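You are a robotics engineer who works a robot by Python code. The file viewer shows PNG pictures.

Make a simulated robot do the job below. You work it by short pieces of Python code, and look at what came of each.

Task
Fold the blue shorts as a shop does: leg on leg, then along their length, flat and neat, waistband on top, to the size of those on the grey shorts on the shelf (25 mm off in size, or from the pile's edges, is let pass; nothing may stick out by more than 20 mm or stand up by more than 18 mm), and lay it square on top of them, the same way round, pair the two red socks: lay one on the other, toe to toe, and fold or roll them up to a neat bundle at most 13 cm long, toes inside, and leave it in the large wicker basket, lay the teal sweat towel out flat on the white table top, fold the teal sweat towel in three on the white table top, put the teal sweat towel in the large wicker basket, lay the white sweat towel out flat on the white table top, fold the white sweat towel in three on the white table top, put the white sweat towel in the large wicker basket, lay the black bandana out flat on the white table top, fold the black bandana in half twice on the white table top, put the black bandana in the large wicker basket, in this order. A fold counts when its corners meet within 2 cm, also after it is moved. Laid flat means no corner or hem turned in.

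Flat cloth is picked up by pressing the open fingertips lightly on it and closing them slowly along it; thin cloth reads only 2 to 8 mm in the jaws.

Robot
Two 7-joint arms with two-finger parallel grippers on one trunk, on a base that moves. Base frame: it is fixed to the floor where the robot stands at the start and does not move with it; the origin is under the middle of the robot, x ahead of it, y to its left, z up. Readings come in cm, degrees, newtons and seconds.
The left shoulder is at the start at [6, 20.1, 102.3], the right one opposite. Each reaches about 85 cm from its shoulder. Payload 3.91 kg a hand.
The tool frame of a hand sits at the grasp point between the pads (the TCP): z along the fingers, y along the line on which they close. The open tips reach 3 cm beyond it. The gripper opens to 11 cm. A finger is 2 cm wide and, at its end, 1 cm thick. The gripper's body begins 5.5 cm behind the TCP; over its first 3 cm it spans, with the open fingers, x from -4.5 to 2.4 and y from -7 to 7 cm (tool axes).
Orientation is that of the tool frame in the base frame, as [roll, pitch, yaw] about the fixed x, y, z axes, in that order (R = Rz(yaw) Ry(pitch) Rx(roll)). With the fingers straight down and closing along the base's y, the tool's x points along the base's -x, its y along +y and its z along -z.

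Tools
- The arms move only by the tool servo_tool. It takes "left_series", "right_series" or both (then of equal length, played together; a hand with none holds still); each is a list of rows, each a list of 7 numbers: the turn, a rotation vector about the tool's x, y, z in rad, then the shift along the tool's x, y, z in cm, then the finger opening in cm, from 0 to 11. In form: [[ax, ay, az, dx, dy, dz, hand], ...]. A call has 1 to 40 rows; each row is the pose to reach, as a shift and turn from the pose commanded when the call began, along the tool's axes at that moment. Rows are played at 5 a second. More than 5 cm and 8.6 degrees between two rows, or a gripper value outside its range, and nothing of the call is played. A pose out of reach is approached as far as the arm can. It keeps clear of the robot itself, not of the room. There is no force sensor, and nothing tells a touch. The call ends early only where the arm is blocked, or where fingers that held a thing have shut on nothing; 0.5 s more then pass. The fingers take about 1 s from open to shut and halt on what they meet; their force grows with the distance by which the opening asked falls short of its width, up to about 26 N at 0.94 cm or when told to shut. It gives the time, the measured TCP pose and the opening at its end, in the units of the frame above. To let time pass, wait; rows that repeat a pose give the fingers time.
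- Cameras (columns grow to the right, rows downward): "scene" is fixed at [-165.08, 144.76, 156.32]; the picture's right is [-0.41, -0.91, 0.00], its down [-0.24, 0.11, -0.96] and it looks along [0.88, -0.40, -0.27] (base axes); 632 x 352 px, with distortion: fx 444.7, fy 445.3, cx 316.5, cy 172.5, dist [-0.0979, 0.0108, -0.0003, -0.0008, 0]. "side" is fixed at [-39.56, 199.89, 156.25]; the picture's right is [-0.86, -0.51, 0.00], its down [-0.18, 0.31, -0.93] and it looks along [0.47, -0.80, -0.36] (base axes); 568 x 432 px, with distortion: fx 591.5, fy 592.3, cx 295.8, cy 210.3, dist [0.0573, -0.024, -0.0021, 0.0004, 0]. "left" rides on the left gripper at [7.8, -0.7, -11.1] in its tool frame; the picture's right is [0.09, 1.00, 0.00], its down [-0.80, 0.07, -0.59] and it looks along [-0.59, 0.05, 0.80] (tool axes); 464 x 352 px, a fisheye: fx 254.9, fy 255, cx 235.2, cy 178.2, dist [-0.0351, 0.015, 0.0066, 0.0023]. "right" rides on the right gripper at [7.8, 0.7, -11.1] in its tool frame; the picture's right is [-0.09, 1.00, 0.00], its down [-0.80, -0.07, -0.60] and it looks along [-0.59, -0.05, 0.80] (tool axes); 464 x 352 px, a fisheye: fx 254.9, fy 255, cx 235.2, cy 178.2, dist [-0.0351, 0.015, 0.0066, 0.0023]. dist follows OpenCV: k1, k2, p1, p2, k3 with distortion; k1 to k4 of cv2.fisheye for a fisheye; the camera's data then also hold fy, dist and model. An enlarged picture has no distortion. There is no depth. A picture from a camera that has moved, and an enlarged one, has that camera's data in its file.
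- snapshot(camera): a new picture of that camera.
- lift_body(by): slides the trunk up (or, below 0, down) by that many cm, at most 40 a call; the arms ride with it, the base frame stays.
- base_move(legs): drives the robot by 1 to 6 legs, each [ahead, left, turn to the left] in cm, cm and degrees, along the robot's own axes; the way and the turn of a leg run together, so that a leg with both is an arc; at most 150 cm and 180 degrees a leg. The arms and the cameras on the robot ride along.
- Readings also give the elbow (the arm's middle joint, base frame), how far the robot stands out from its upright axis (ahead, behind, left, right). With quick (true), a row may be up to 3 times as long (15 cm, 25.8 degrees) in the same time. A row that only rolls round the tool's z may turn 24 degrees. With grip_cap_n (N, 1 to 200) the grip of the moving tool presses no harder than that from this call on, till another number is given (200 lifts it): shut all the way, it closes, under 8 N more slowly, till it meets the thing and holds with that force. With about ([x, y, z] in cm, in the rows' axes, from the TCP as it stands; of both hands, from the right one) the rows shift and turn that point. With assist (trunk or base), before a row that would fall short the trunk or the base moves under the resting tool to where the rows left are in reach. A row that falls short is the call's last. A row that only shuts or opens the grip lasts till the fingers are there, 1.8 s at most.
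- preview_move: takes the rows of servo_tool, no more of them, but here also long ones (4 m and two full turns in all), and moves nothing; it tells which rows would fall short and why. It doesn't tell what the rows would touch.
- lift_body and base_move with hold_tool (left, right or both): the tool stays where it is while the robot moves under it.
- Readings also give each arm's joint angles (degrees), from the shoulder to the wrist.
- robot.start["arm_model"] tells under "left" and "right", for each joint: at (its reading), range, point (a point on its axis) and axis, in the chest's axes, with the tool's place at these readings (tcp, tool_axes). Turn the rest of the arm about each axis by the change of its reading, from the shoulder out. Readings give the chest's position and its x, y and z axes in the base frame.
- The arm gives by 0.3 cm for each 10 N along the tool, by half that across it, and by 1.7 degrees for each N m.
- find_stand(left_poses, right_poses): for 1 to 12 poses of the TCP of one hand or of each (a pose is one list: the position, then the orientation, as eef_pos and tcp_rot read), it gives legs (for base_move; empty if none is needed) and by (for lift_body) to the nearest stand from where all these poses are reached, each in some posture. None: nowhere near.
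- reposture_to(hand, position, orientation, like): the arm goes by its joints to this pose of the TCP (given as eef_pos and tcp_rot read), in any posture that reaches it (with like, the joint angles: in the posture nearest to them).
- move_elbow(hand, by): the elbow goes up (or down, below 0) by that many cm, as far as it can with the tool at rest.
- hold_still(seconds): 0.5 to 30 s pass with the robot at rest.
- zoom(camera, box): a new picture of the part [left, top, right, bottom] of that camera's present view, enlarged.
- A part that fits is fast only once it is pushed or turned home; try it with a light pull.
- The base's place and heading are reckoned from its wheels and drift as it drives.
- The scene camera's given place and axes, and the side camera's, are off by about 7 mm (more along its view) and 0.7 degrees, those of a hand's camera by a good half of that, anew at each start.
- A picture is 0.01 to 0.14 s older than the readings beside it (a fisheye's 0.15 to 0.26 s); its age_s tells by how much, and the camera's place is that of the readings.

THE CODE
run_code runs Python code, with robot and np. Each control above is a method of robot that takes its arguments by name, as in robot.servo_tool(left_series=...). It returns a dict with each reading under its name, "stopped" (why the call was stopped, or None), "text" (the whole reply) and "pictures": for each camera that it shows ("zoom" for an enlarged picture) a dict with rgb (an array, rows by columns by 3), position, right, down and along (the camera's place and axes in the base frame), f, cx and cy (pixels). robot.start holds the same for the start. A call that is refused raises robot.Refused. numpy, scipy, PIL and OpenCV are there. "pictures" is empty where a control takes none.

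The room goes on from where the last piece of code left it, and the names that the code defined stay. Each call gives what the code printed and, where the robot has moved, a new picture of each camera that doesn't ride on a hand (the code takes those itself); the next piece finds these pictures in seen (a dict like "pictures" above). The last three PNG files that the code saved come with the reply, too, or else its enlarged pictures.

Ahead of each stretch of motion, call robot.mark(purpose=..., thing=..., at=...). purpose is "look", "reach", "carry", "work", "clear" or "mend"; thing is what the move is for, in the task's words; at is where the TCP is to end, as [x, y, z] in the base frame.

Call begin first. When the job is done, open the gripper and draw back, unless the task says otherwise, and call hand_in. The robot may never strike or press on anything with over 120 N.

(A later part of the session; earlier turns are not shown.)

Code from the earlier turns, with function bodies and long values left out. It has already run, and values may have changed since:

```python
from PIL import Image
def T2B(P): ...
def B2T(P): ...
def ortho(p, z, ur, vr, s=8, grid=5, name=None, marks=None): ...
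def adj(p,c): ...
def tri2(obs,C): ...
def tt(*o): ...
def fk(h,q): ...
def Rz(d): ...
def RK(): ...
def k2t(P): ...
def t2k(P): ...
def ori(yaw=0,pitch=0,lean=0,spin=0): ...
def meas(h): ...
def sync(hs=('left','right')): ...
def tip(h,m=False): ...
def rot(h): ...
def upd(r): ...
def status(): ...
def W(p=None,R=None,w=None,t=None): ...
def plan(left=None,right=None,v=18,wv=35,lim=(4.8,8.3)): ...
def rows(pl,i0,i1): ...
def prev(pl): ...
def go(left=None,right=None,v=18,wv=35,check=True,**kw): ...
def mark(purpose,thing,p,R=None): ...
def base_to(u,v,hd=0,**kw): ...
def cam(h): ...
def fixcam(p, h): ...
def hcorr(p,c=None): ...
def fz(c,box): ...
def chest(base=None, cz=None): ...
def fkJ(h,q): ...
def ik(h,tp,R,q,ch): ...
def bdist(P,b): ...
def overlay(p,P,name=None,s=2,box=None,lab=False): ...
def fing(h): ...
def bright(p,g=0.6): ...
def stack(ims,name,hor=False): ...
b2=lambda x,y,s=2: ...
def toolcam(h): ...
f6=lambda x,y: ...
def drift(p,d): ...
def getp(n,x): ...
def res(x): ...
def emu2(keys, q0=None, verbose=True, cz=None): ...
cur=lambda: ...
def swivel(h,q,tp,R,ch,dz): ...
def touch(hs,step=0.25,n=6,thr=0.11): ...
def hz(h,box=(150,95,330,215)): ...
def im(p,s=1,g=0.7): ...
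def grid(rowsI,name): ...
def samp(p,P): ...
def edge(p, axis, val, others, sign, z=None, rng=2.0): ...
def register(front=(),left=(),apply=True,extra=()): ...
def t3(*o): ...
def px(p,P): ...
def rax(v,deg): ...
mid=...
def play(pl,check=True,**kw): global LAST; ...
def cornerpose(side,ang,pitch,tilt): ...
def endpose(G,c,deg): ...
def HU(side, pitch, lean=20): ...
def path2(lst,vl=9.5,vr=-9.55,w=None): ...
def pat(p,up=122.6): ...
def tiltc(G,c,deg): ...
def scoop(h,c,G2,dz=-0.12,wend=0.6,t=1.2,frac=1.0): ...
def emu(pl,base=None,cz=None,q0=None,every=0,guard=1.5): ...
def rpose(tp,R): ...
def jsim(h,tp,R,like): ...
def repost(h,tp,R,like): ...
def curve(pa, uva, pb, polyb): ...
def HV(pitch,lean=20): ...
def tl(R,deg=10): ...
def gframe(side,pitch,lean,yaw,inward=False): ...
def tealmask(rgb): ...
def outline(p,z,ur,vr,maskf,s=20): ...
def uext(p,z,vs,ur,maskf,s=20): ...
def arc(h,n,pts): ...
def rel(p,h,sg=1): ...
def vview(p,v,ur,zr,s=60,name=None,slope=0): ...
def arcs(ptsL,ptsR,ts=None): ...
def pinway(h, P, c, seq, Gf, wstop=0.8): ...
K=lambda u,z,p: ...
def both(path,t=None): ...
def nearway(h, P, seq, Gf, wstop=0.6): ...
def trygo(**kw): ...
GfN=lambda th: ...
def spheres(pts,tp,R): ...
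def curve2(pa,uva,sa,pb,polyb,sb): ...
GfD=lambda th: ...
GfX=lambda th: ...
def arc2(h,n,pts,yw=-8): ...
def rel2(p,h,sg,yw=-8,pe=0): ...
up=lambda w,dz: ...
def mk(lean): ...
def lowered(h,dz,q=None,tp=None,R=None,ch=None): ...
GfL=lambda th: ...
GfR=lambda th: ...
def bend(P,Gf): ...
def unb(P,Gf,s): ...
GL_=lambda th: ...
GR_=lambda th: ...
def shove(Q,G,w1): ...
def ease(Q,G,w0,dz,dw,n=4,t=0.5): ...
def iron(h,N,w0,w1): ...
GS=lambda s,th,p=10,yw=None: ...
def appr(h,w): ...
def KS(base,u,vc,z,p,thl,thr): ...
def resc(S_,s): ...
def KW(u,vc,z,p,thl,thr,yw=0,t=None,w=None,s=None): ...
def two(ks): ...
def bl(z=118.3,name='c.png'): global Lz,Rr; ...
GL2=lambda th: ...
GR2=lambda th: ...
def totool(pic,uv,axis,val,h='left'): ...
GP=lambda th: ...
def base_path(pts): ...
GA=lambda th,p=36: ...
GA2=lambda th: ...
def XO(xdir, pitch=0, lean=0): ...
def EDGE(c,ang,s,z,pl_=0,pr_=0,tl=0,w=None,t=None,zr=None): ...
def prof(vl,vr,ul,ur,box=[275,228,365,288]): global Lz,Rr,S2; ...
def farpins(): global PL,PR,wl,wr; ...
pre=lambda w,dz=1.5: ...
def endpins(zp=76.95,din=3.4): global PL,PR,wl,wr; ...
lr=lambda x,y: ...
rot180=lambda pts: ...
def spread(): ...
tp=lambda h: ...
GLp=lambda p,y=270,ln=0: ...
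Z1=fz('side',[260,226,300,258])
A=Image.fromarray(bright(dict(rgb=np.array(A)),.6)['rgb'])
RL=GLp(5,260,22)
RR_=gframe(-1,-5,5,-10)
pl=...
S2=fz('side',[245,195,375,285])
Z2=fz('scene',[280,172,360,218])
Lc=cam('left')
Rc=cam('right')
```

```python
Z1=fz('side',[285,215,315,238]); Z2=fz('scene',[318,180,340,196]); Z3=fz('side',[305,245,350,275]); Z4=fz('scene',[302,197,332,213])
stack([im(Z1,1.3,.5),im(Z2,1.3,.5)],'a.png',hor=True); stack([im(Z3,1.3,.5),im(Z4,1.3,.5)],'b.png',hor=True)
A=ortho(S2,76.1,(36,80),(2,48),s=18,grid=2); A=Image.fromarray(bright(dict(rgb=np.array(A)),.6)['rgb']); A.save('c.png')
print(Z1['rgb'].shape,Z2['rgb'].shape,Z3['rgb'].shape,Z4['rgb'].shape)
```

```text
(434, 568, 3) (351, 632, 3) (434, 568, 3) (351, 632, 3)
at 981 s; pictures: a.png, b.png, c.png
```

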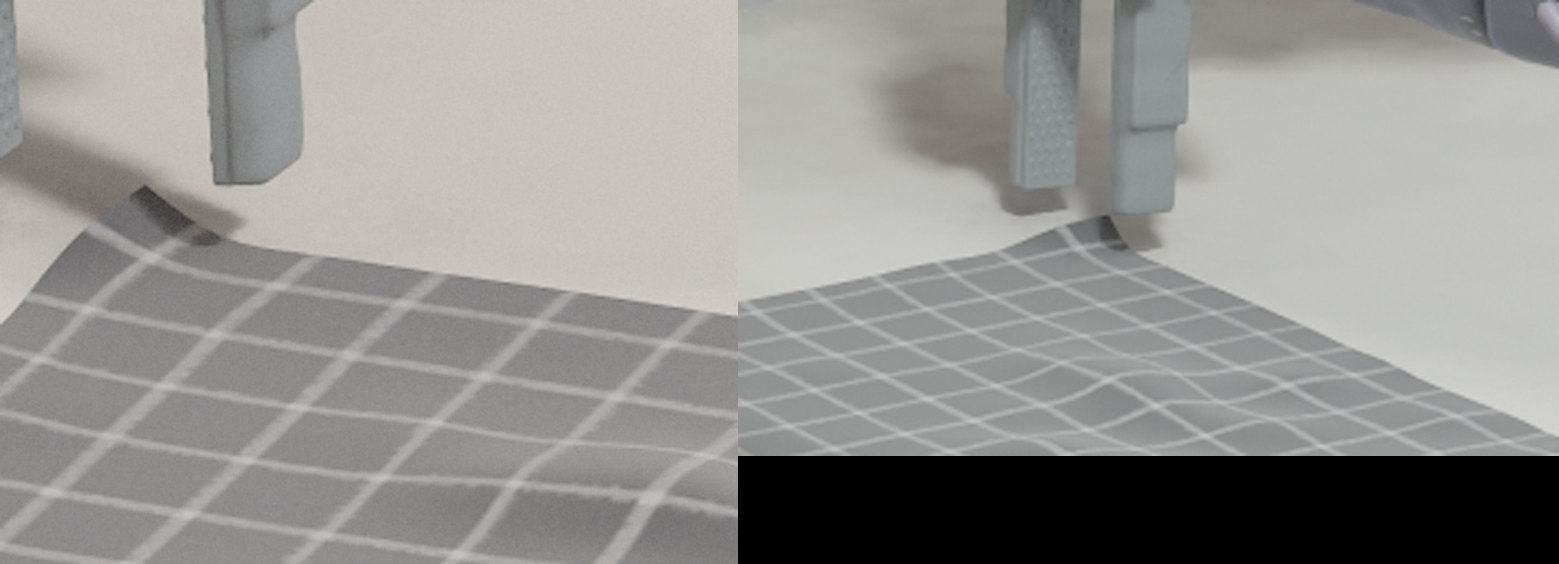

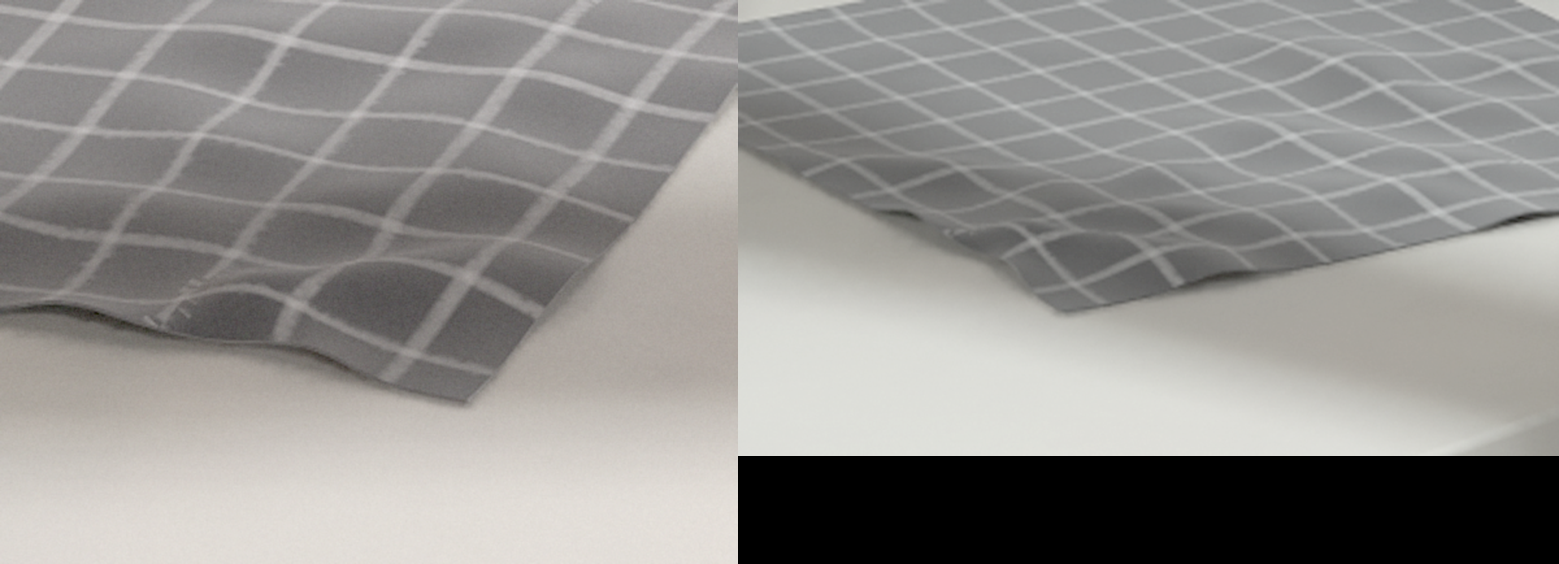

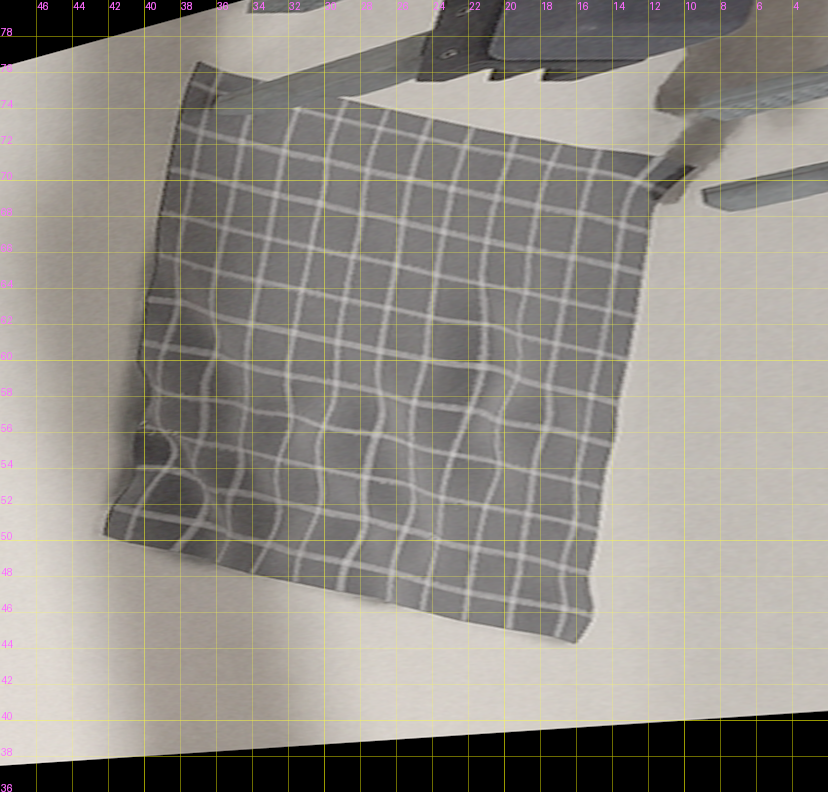

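```python
Lz=hz('left',(140,40,380,220)); Rr=hz('right',(140,40,380,220))
def ob(p,z,ur,vr,s=40,grid=1,g=.55): return ortho(bright(p,g),z,ur,vr,s=s,grid=grid)
stack([ob(Lz,76.17,(68,82),(28,42)),ob(Rr,76.17,(63,77),(6,20))],'a.png',hor=True)
im(Rr,2,.55).save('b.png')
```

```text
at 981 s; pictures: a.png, b.png
```

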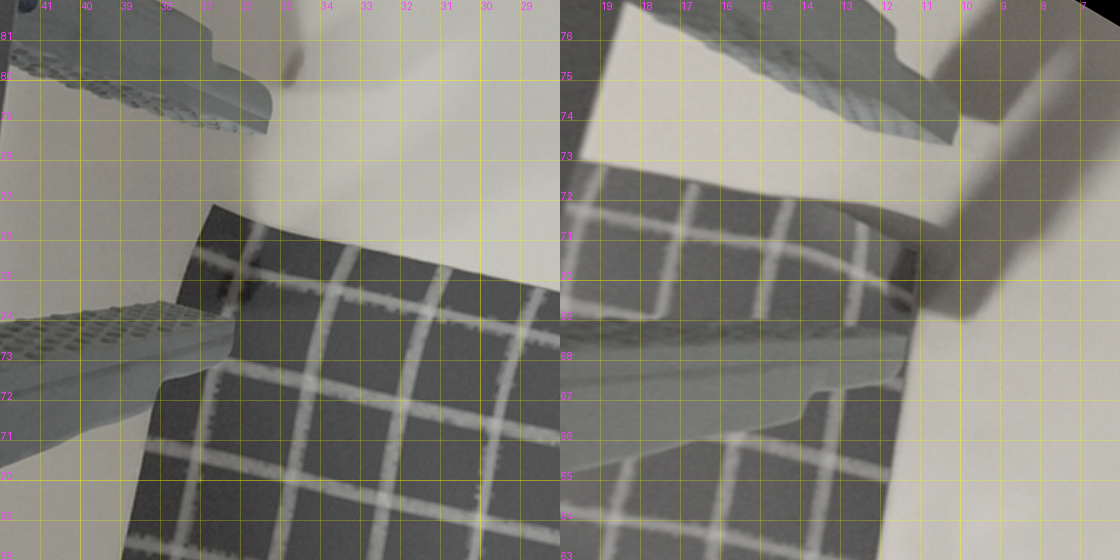

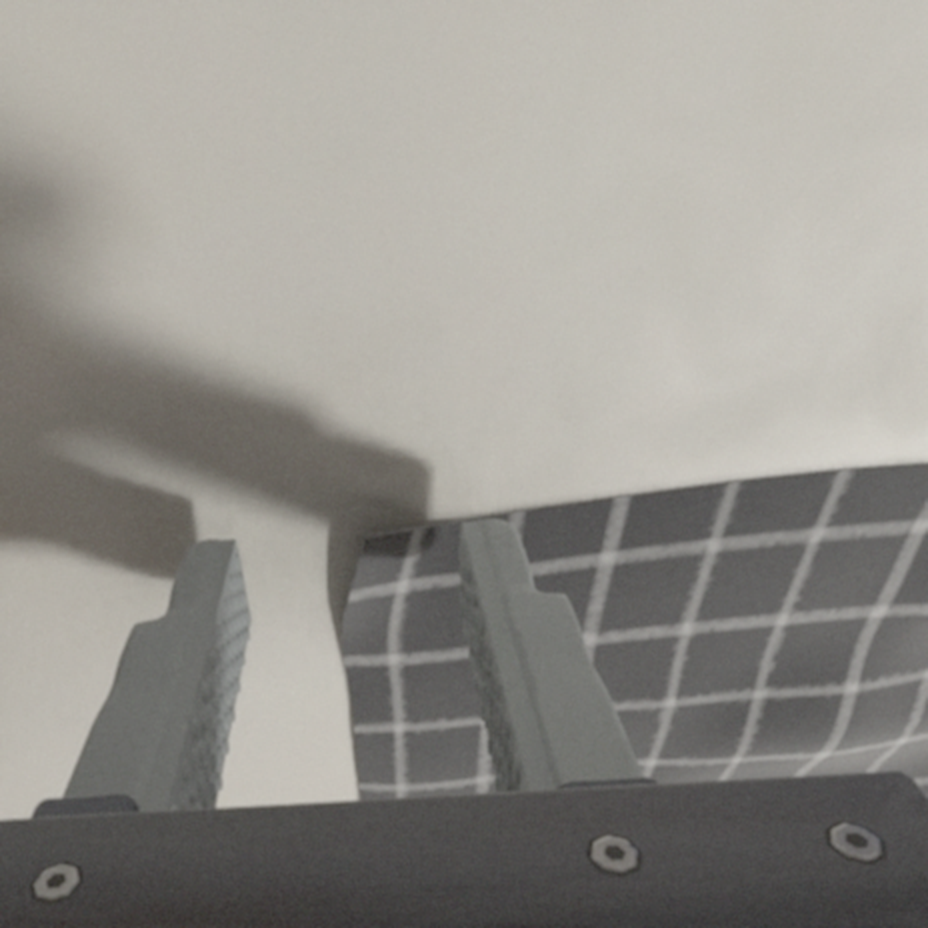

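```python
print(t3((Z1,b2(146,186,1.3)),(Z2,b2(372,216,1.3)),(Rr,b2(364,536))))
print(t3((Z1,b2(146,186,1.3)),(Rr,b2(364,536))))
Zl=fz('side',[245,243,275,266]); im(Zl,1.3,.5).save('a.png'); im(Lz,2,.55).save('b.png')
```

```text
(array([70.53, 10.69, 76.61]), [0.14, 0.03, 0.15])
(array([70.54, 10.68, 76.63]), [0.14, 0.14])
at 981 s; pictures: a.png, b.png
```

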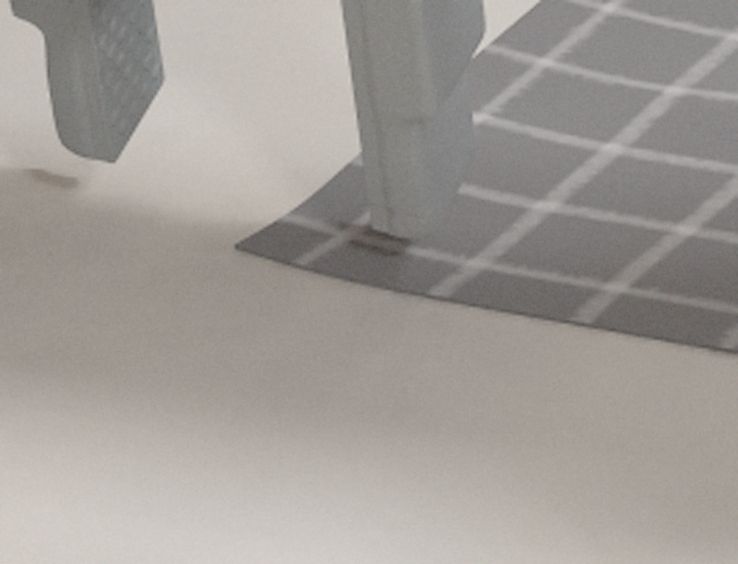

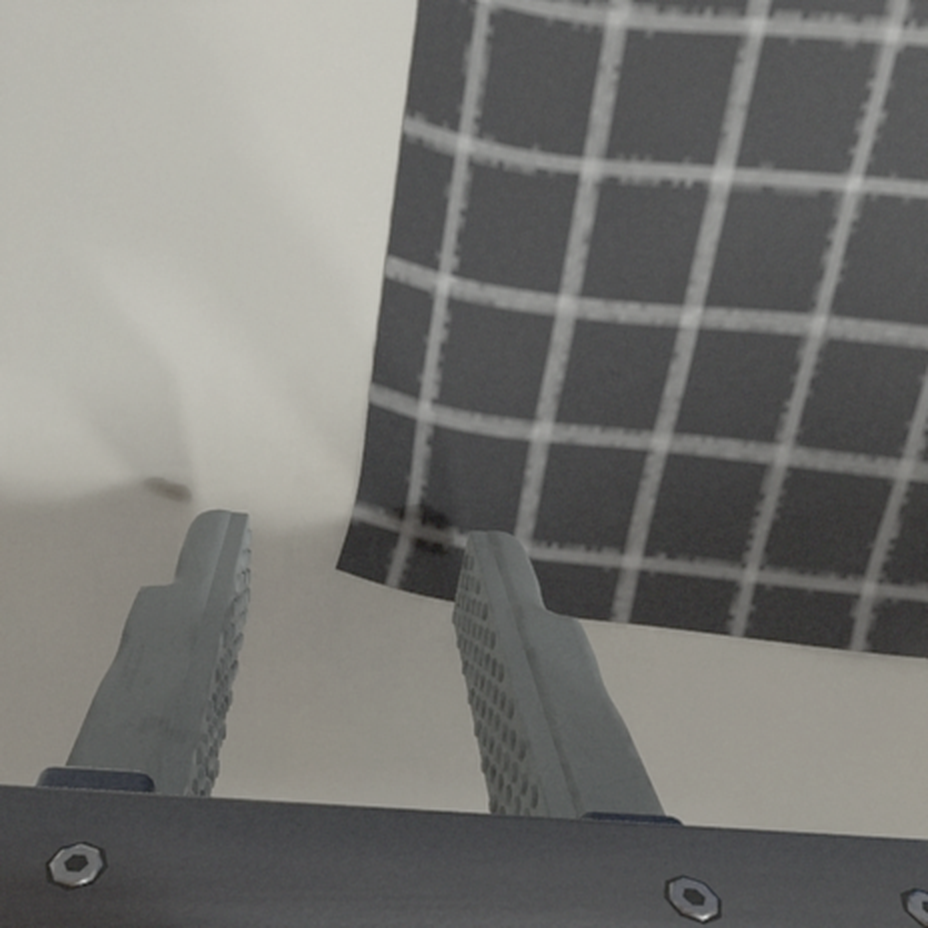

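```python
print(t3((Zl,b2(235,247,1.3)),(Lz,b2(336,568))))
yw=-11.5
RL=GLp(11,270+yw,3); RR_=gframe(-1,5,3,yw)
pl=plan(left=[W((76.2,36.1,78.8),mid(rot('left'),RL,.5),4.0,.6),W((75.8,35.7,79.6),RL,3.8,.6)],right=[W((70.8,11.4,78.8),mid(rot('right'),RR_,.5),4.0,.6),W((70.2,12.0,79.8),RR_,3.8,.6)])
emu(pl)
mark('clear','black bandana',(75.8,35.7,79.6),RL)
play(pl); upd(robot.hold_still(seconds=1.5)); status()
S2=fz('side',[245,195,375,285]); Z2=fz('scene',[280,172,360,218])
Lz=hz('left',(140,40,380,220)); Rr=hz('right',(140,40,380,220))
stack([im(S2,1.3,.55),im(Z2,1.3,.55)],'a.png',hor=True)
stack([ob(Lz,76.1,(68,82),(28,42)),ob(Rr,76.1,(63,77),(6,20))],'b.png',hor=True)
```

```text
(array([76.79, 36.68, 75.93]), [0.13, 0.13])
left rows 8 q [  3.  67.  18.  52. -41.  58. 100.] elbow [ 45.  48. 114.] wrist [ 72.  37. 103.] err 0.03 {'shelf': 2.2, 'bfront': 5.0, 'bright': 5.0}
right rows 8 q [  5.  67.  32.  62. -55.  64. -42.] elbow [ 44.  -6. 114.] wrist [ 68.  11. 103.] err 0.03 {'shelf': 3.1}
arm-arm 7.3
t 984.3 base [ 7.11 21.26] -0.5 chest z 102.41
  left tip [75.97 35.7  79.59] dev [ 0.17  0.   -0.01] 0.22 w 3.71 elbow [ 44.37  47.9  113.8 ] q [3.9, 67.5, 19.5, 51.7, -42.2, 58.6, 100.6]
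  right tip [70.18 11.96 79.76] dev [-0.02 -0.04 -0.04] 0.14 w 3.96 elbow [ 43.78  -5.76 114.1 ] q [4.7, 66.7, 31.2, 62.4, -54.5, 64.2, -42.4]
at 984 s; pictures: scene, side, a.png, b.png
```

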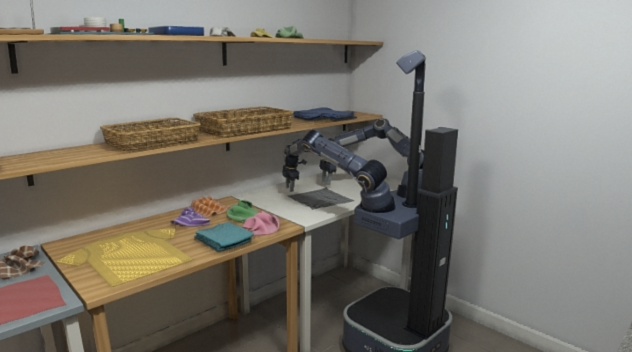

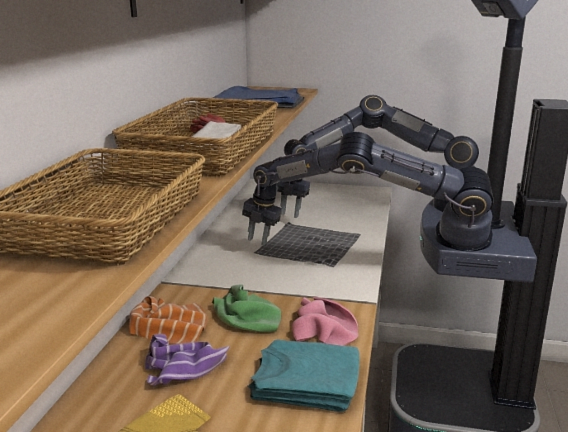

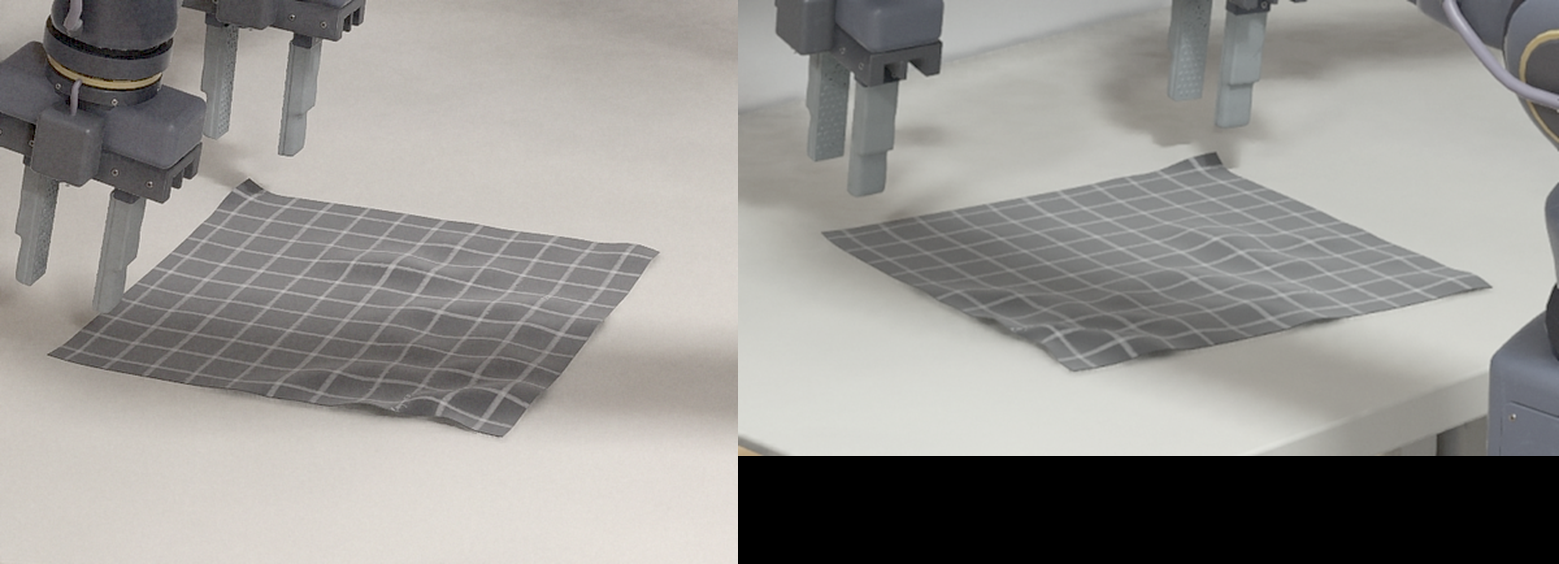

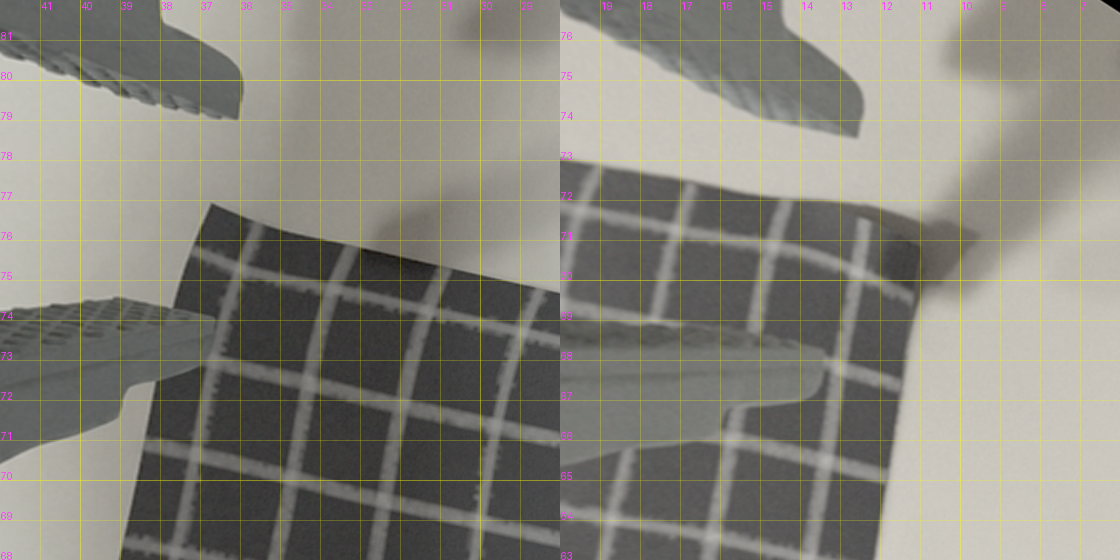

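```python
ywl,ywr=-13,-11.5
cl=np.array([np.cos(np.radians(ywl)),np.sin(np.radians(ywl)),0]); cr=np.array([np.cos(np.radians(ywr)),np.sin(np.radians(ywr)),0])
def GLi(p,ln,y): return Rz(y)@GLp(p,270,ln)
PL=np.array([73.4,36.55,75.98]); PR=np.array([68.46,12.45,75.98])
seq=[(-1,4.1,.8),(-1,3.0,.55),(-1,2.0,.55),(-1,.9,.55),(-1,0,.5)]
wl=pinway('left',PL,cl,seq,lambda th:GLi(th,0,ywl),wstop=.4); wr=pinway('right',PR,cr,seq,lambda th:gframe(-1,th,0,ywr),wstop=.4)
pl=plan(left=[pre(wl[0],1.2),wl[0]],right=[pre(wr[0],1.2),wr[0]])
emu(pl)
mark('reach','black bandana',wl[0]['p'],wl[0]['R'])
play(pl); status()
Zl=fz('side',[240,236,280,266]); Zr=fz('side',[280,208,320,238])
Lz=hz('left',(140,60,340,220)); Rr=hz('right',(140,60,340,220))
stack([im(Zl,1.3,.55),im(Zr,1.3,.55)],'a.png',hor=True); stack([im(Lz,1.5,.55),im(Rr,1.5,.55)],'b.png',hor=True)
```

```text
left rows 9 q [  1.  80.  19.  30. -40.  76.  92.] elbow [ 47.  44. 107.] wrist [76. 36. 99.] err 0.01 {'shelf': 2.5, 'table': 7.7, 'bfront': 5.3, 'bright': 5.3}
right rows 9 q [  3.  75.  30.  50. -53.  71. -47.] elbow [ 46.  -3. 110.] wrist [71. 12. 99.] err 0.03 {'shelf': 3.4, 'table': 7.7}
arm-arm 6.3
t 986.3 base [ 7.11 21.26] -0.5 chest z 102.41
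  left tip [75.58 36.04 76.08] dev [ 0.19 -0.04  0.14] 0.25 w 4.01 elbow [ 46.51  43.66 107.4 ] q [0.6, 80.7, 18.5, 29.0, -39.8, 76.9, 91.8]
  right tip [70.48 11.97 76.08] dev [ 0.01 -0.07  0.14] 0.22 w 3.96 elbow [ 45.48  -3.76 109.9 ] q [3.6, 75.0, 31.8, 51.2, -54.0, 71.4, -46.9]
at 986 s; pictures: scene, side, a.png, b.png
```

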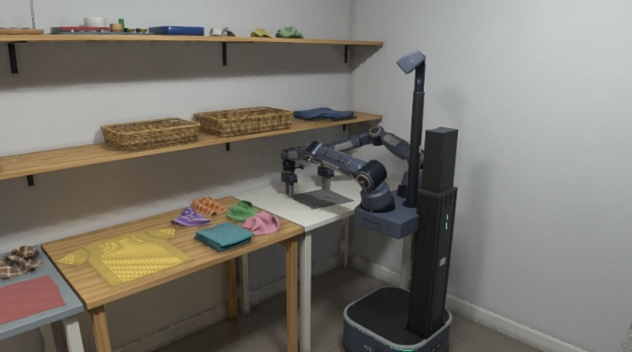

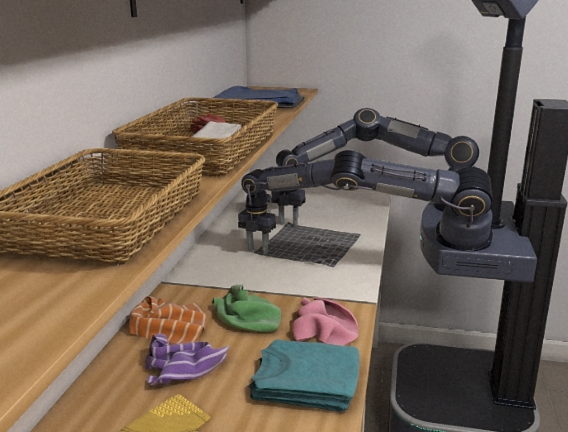

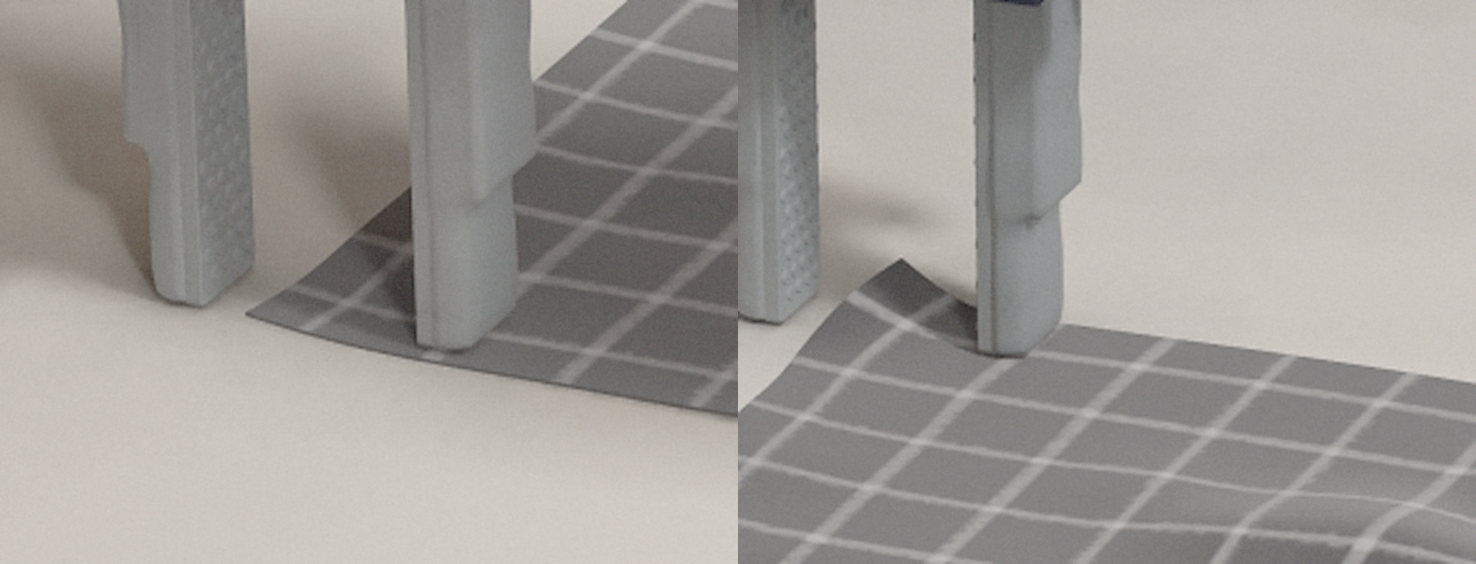

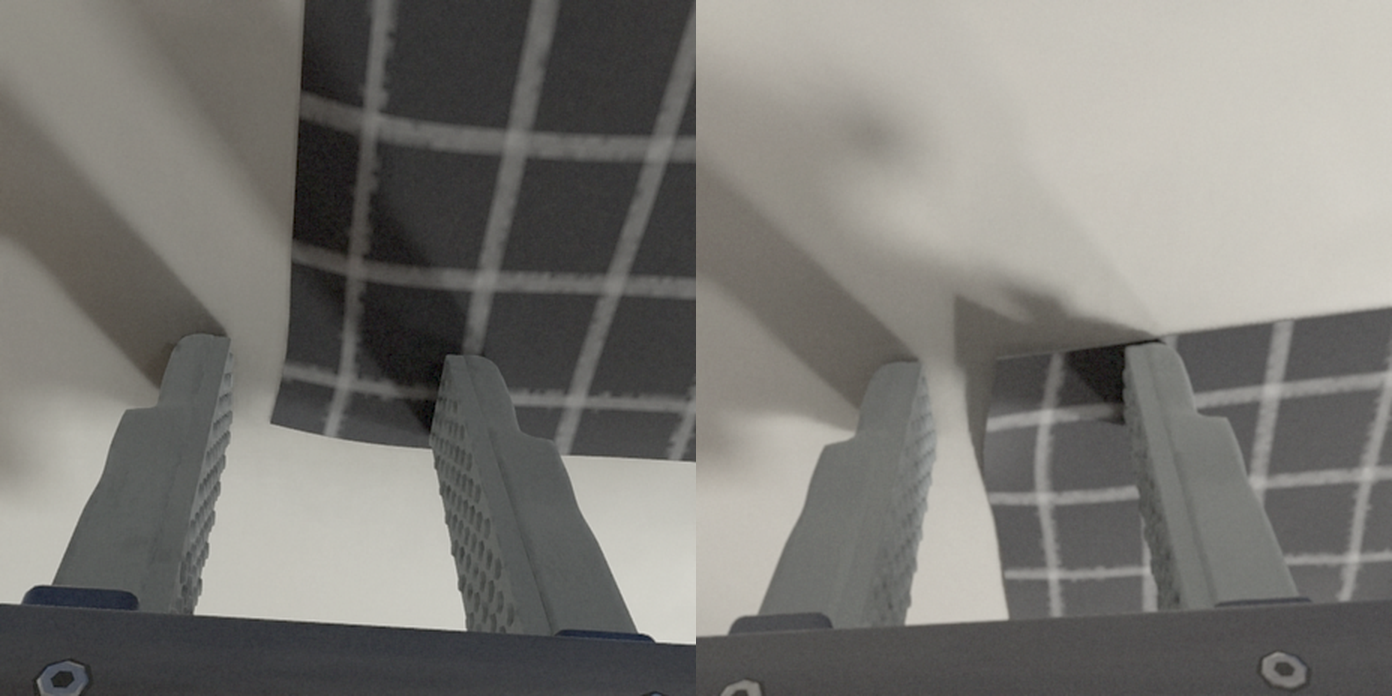

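```python
PL[2]=75.93; PR[2]=75.96
seq=[(-1.5,3.0,.6),(-1.5,2.0,.6),(-1.5,.9,.6),(-1.5,0,.6)]
wl=pinway('left',PL,cl,seq,lambda th:GLi(th,0,ywl),wstop=.5); wr=pinway('right',PR,cr,seq,lambda th:gframe(-1,th,0,ywr),wstop=.5)
pl=plan(left=wl,right=wr); emu(pl)
play(pl); status()
Zl=fz('side',[240,236,280,266]); Zr=fz('side',[280,208,320,238])
Lz=hz('left',(140,60,340,220)); Rr=hz('right',(140,60,340,220))
stack([im(Zl,1.3,.55),im(Zr,1.3,.55)],'a.png',hor=True); stack([im(Lz,1.5,.55),im(Rr,1.5,.55)],'b.png',hor=True)
```

```text
left rows 14 q [  2.  76.  18.  39. -40.  73.  95.] elbow [ 46.  45. 109.] wrist [74. 36. 99.] err 0.04 {'shelf': 4.9, 'table': 7.7, 'bfront': 7.6, 'bright': 7.7}
right rows 14 q [  4.  74.  32.  56. -54.  70. -44.] elbow [ 45.  -4. 111.] wrist [69. 12. 99.] err 0.04 {'shelf': 5.7, 'table': 7.7}
arm-arm 6.3
t 991.5 base [ 7.1  21.26] -0.5 chest z 102.4
  left tip [73.85 36.45 76.11] dev [ 0.21 -0.05  0.19] 0.3 w 0.17 elbow [ 45.97  45.5  109.6 ] q [2.3, 76.0, 18.1, 39.1, -39.8, 72.8, 94.7]
  right tip [68.71 12.37 76.1 ] dev [ 0.01 -0.03  0.15] 0.1 w 0.17 elbow [ 45.12  -4.37 111.  ] q [4.1, 72.9, 31.4, 56.7, -53.8, 69.9, -44.0]
at 992 s; pictures: scene, side, a.png, b.png
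```

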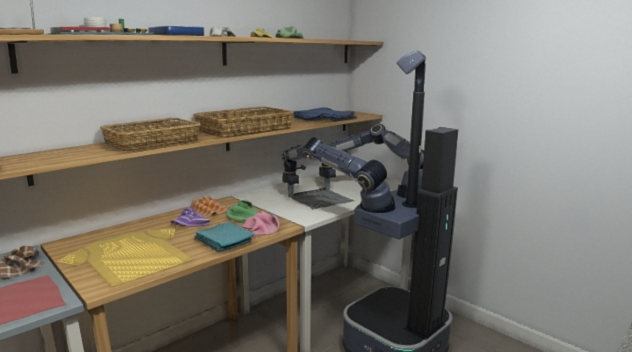

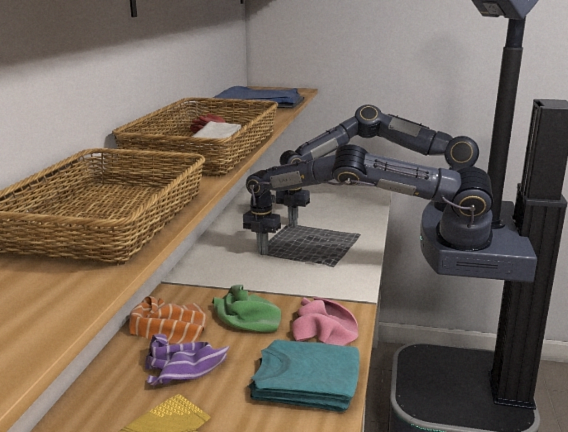

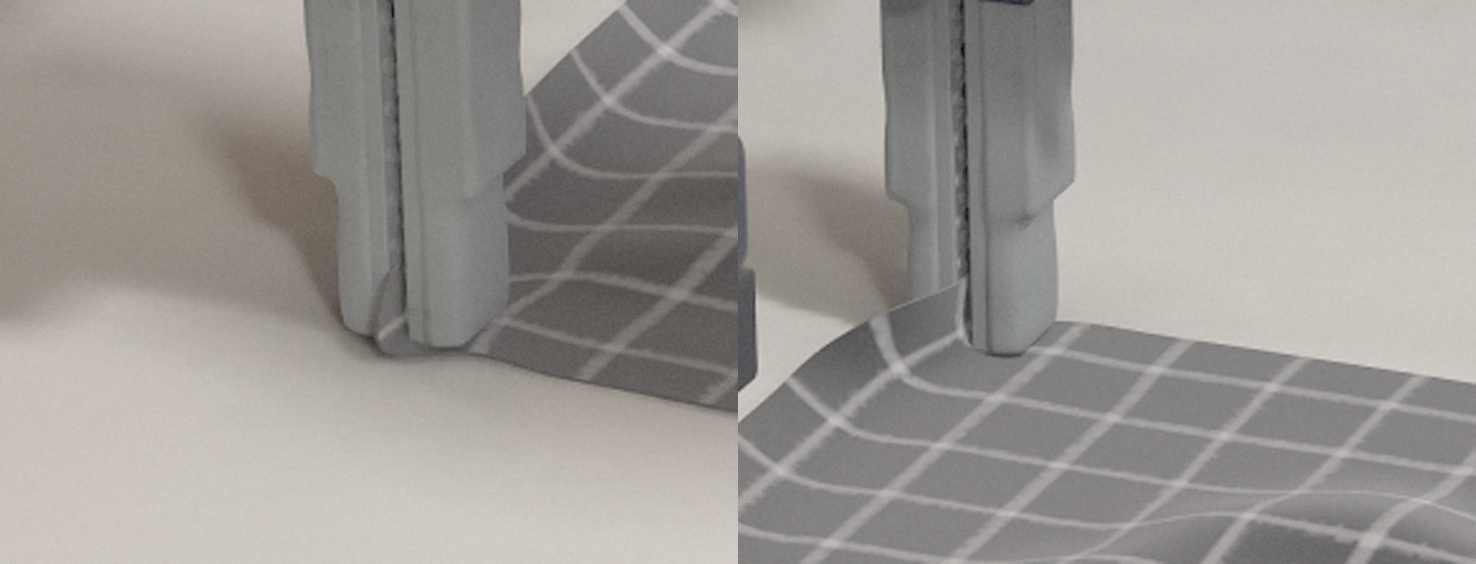

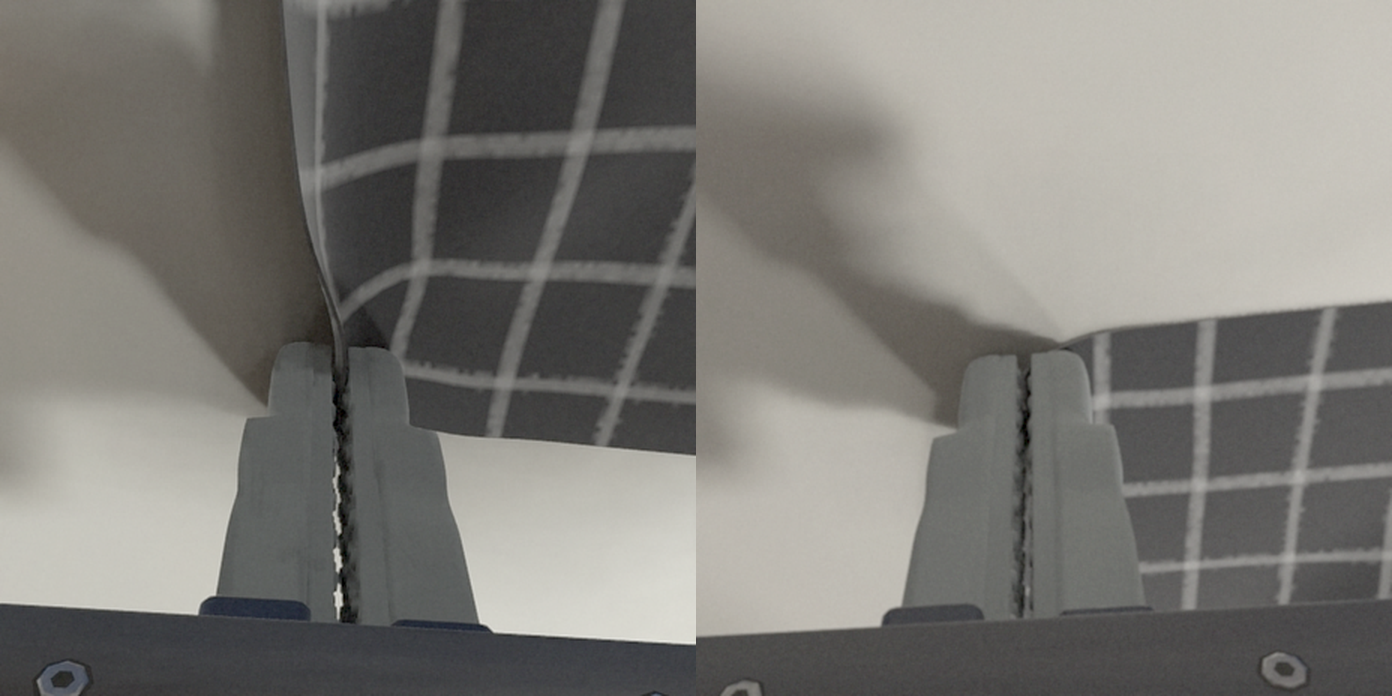

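```python
yw=-11.4; cc=np.array([np.cos(np.radians(yw)),np.sin(np.radians(yw)),0]); ee=np.array([-cc[1],cc[0],0])
nL=np.array([63.2,38.45,76.]); nR=np.array([58.05,14.45,76.])
def arcb(h,n,pts,ln=2):
    return [W(n+d*cc+[0,0,z],GLi(p,ln,yw) if h=='left' else gframe(-1,p,ln,yw)) for d,z,p in pts]
ptsL=[(10.0,2.0,2),(6.6,5.9,13),(2.2,9.3,20),(-2.6,10.0,26),(-7.0,7.4,32)]
ptsR=[(10.0,2.0,-1),(6.6,5.9,7),(2.2,9.3,16),(-2.6,10.0,25),(-7.0,7.4,32)]
al=arcb('left',nL,ptsL); ar=arcb('right',nR,ptsR)
pl=plan(left=al,right=ar,v=7,wv=25); emu(pl,every=4)
full=plan(left=al+arcb('left',nL,[(-12,1,38)]),right=ar+arcb('right',nR,[(-12,1,38)])); emu(full)
```

```text
0 [73.55 36.48 76.39] [  3.  75.  18.  41. -40.  71.  96.] [ 46.  46. 110.] 0.0
   4 [71.1  36.82 80.52] [  6.  60.  19.  66. -41.  55. 104.] [ 42.  50. 117.] 0.0
   8 [67.15 37.65 84.32] [  8.  46.  18.  86. -45.  41. 111.] [ 37.  53. 123.] 0.0
   12 [62.25 38.64 85.9 ] [  8.  35.  14. 104. -51.  27. 119.] [ 33.  53. 128.] 0.0
   16 [57.46 39.61 84.51] [ -8.  30. -10. 120. -73.   5. 145.] [ 30.  49. 131.] 0.0
left rows 19 q [-30.  36. -39. 123. -66. -12. 144.] elbow [ 31.  41. 131.] wrist [ 44.  43. 103.] err 0.05 {'shelf': 2.4, 'bfront': 5.0, 'bright': 5.1}
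   0 [68.55 12.41 76.41] [  4.  73.  32.  57. -54.  70. -44.] [ 45.  -5. 111.] 0.0
   4 [65.91 12.84 80.52] [  5.  62.  32.  73. -56.  63. -36.] [ 43.  -7. 116.] 0.0
   8 [62.   13.65 84.32] [  3.  51.  31.  90. -62.  55. -22.] [ 39.  -7. 122.] 0.0
   12 [57.1  14.64 85.9 ] [ -4.  42.  26. 108. -74.  48.  -1.] [ 36.  -6. 126.] 0.0
   16 [52.31 15.61 84.51] [-12.  41.  22. 121. -94.  47.  26.] [ 35.  -3. 128.] 0.0
right rows 19 q [ -14.   43.   21.  124. -100.   48.   35.] elbow [ 36.  -2. 127.] wrist [ 39.  17. 103.] err 0.02 {'shelf': 3.9}
arm-arm 6.6
left rows 12 q [-32.  58. -51. 134. -36. -47. 121.] elbow [ 37.  33. 125.] wrist [37. 44. 95.] err 0.04 {'shelf': 2.5, 'table': 4.0, 'bfront': 5.0, 'bright': 5.1}
right rows 12 q [ -20.   59.   17.  132. -121.   62.   65.] elbow [ 40.   5. 122.] wrist [32. 19. 96.] err 0.04 {'shelf': 3.9, 'table': 4.0}
arm-arm 6.7
at 992 s; pictures: none, as the robot has not moved
```

```python
ptsL=[(10.0,2.0,3),(6.6,5.9,13),(2.2,9.3,19),(-2.6,10.0,24),(-7.2,7.2,28)]
ptsR=[(10.0,2.0,-1),(6.6,5.9,7),(2.2,9.3,16),(-2.6,10.0,23),(-7.2,7.2,28)]
al=arcb('left',nL,ptsL,3); ar=arcb('right',nR,ptsR,3)
pl=plan(left=al,right=ar,v=7,wv=25); emu(pl)
mark('work','black bandana',al[-1]['p'],al[-1]['R'])
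play(pl); status()
S2=fz('side',[275,205,385,285]); Z2=fz('scene',[285,172,360,218])
Lc=cam('left'); Rc=cam('right')
stack([im(S2,1.3,.55),im(Z2,1.3,.55)],'a.png',hor=True); stack([im(Lc,1.6,.55),im(Rc,1.6,.55)],'b.png',hor=True)
```

```text
left rows 19 q [ -4.  30.  -7. 120. -69.   6. 139.] elbow [ 30.  50. 130.] wrist [ 46.  43. 104.] err 0.02 {'shelf': 2.4, 'bfront': 5.1, 'bright': 5.2}
right rows 19 q [-11.  42.  22. 123. -95.  45.  28.] elbow [ 35.  -3. 127.] wrist [ 40.  17. 104.] err 0.02 {'shelf': 3.9}
arm-arm 6.7
t 995.8 base [ 7.11 21.26] -0.5 chest z 102.42
  left tip [56.16 39.89 83.15] dev [ 0.01  0.02 -0.05] 0.17 w 0.17 elbow [ 30.23  50.62 130.2 ] q [-3.4, 30.3, -6.5, 120.5, -70.4, 6.3, 141.0]
  right tip [51.   15.89 83.17] dev [ 0.01  0.02 -0.03] 0.13 w 0.16 elbow [ 35.18  -3.28 127.5 ] q [-11.1, 42.2, 21.8, 123.2, -94.8, 45.0, 28.6]
at 996 s; pictures: scene, side, a.png, b.png
```

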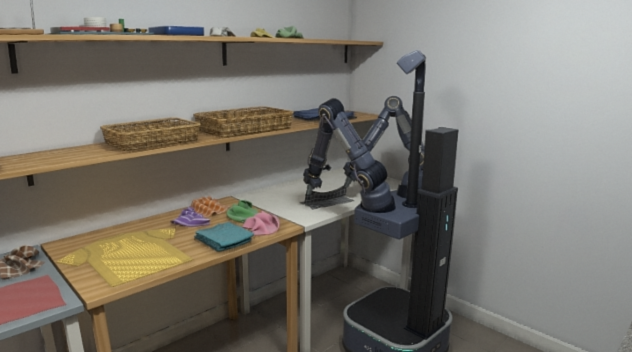

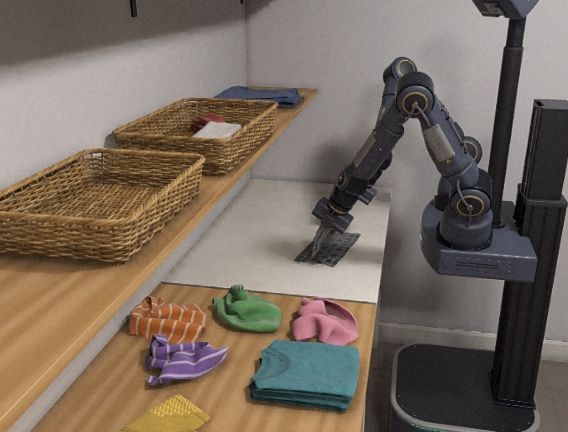

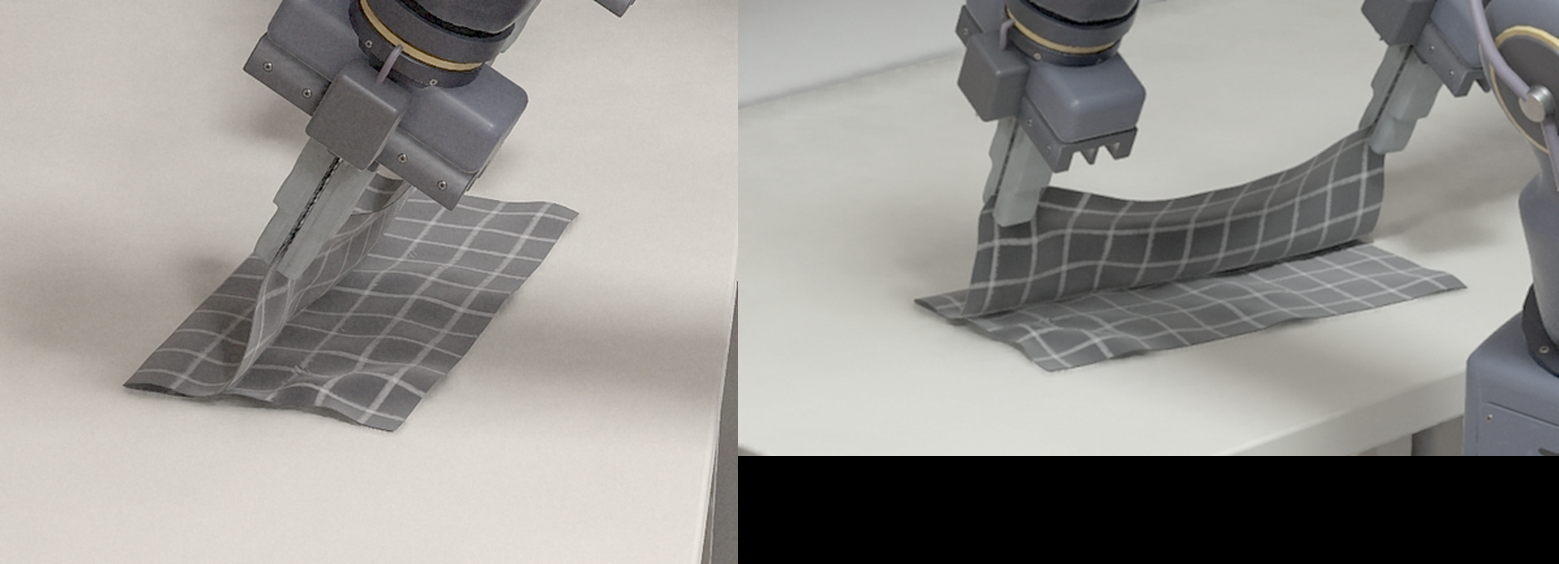

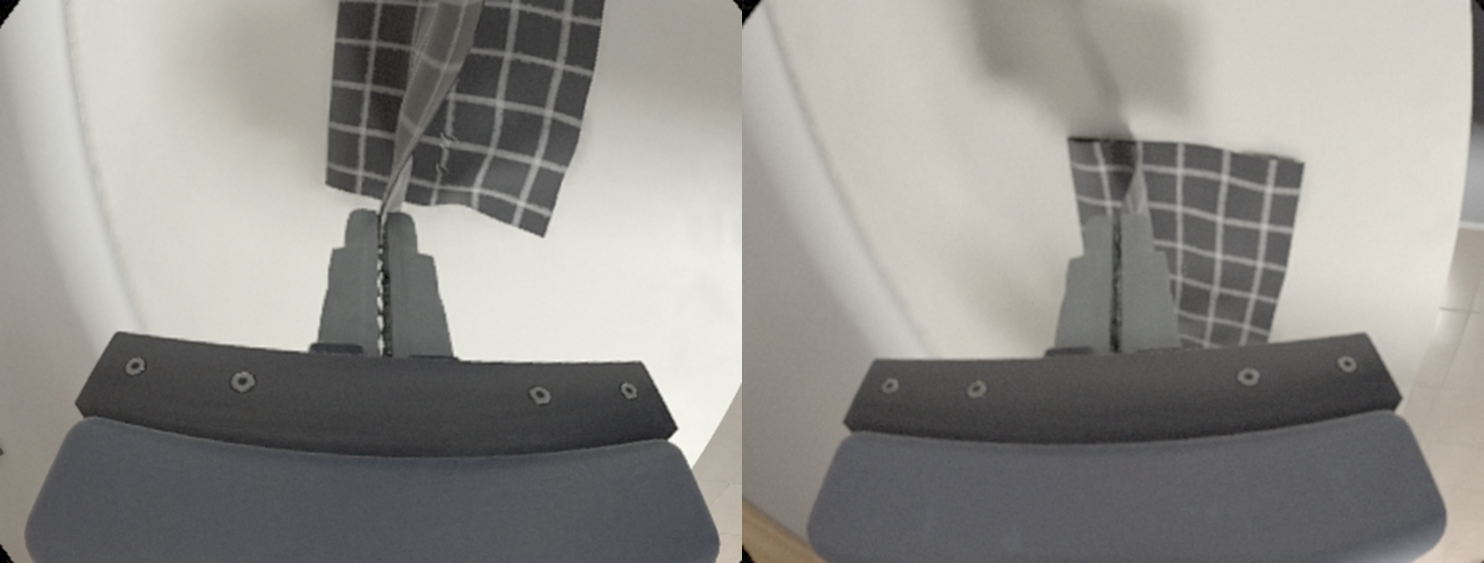

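```python
Lz=hz('left',(180,20,400,170)); Rr=hz('right',(180,50,380,230))
stack([ob(Lz,76.15,(47,67),(30,46)),ob(Rr,76.15,(41,61),(9,25))],'a.png',hor=True)
A=ob(S2,76.1,(40,68),(8,46),s=24,grid=2); A.save('b.png')
Z=fz('side',[290,240,345,275]); vview(bright(Z,.55),40.5,(48,66),(75,86),s=55,slope=-0.2).save('c.png')
```

```text
at 996 s; pictures: a.png, b.png, c.png
```

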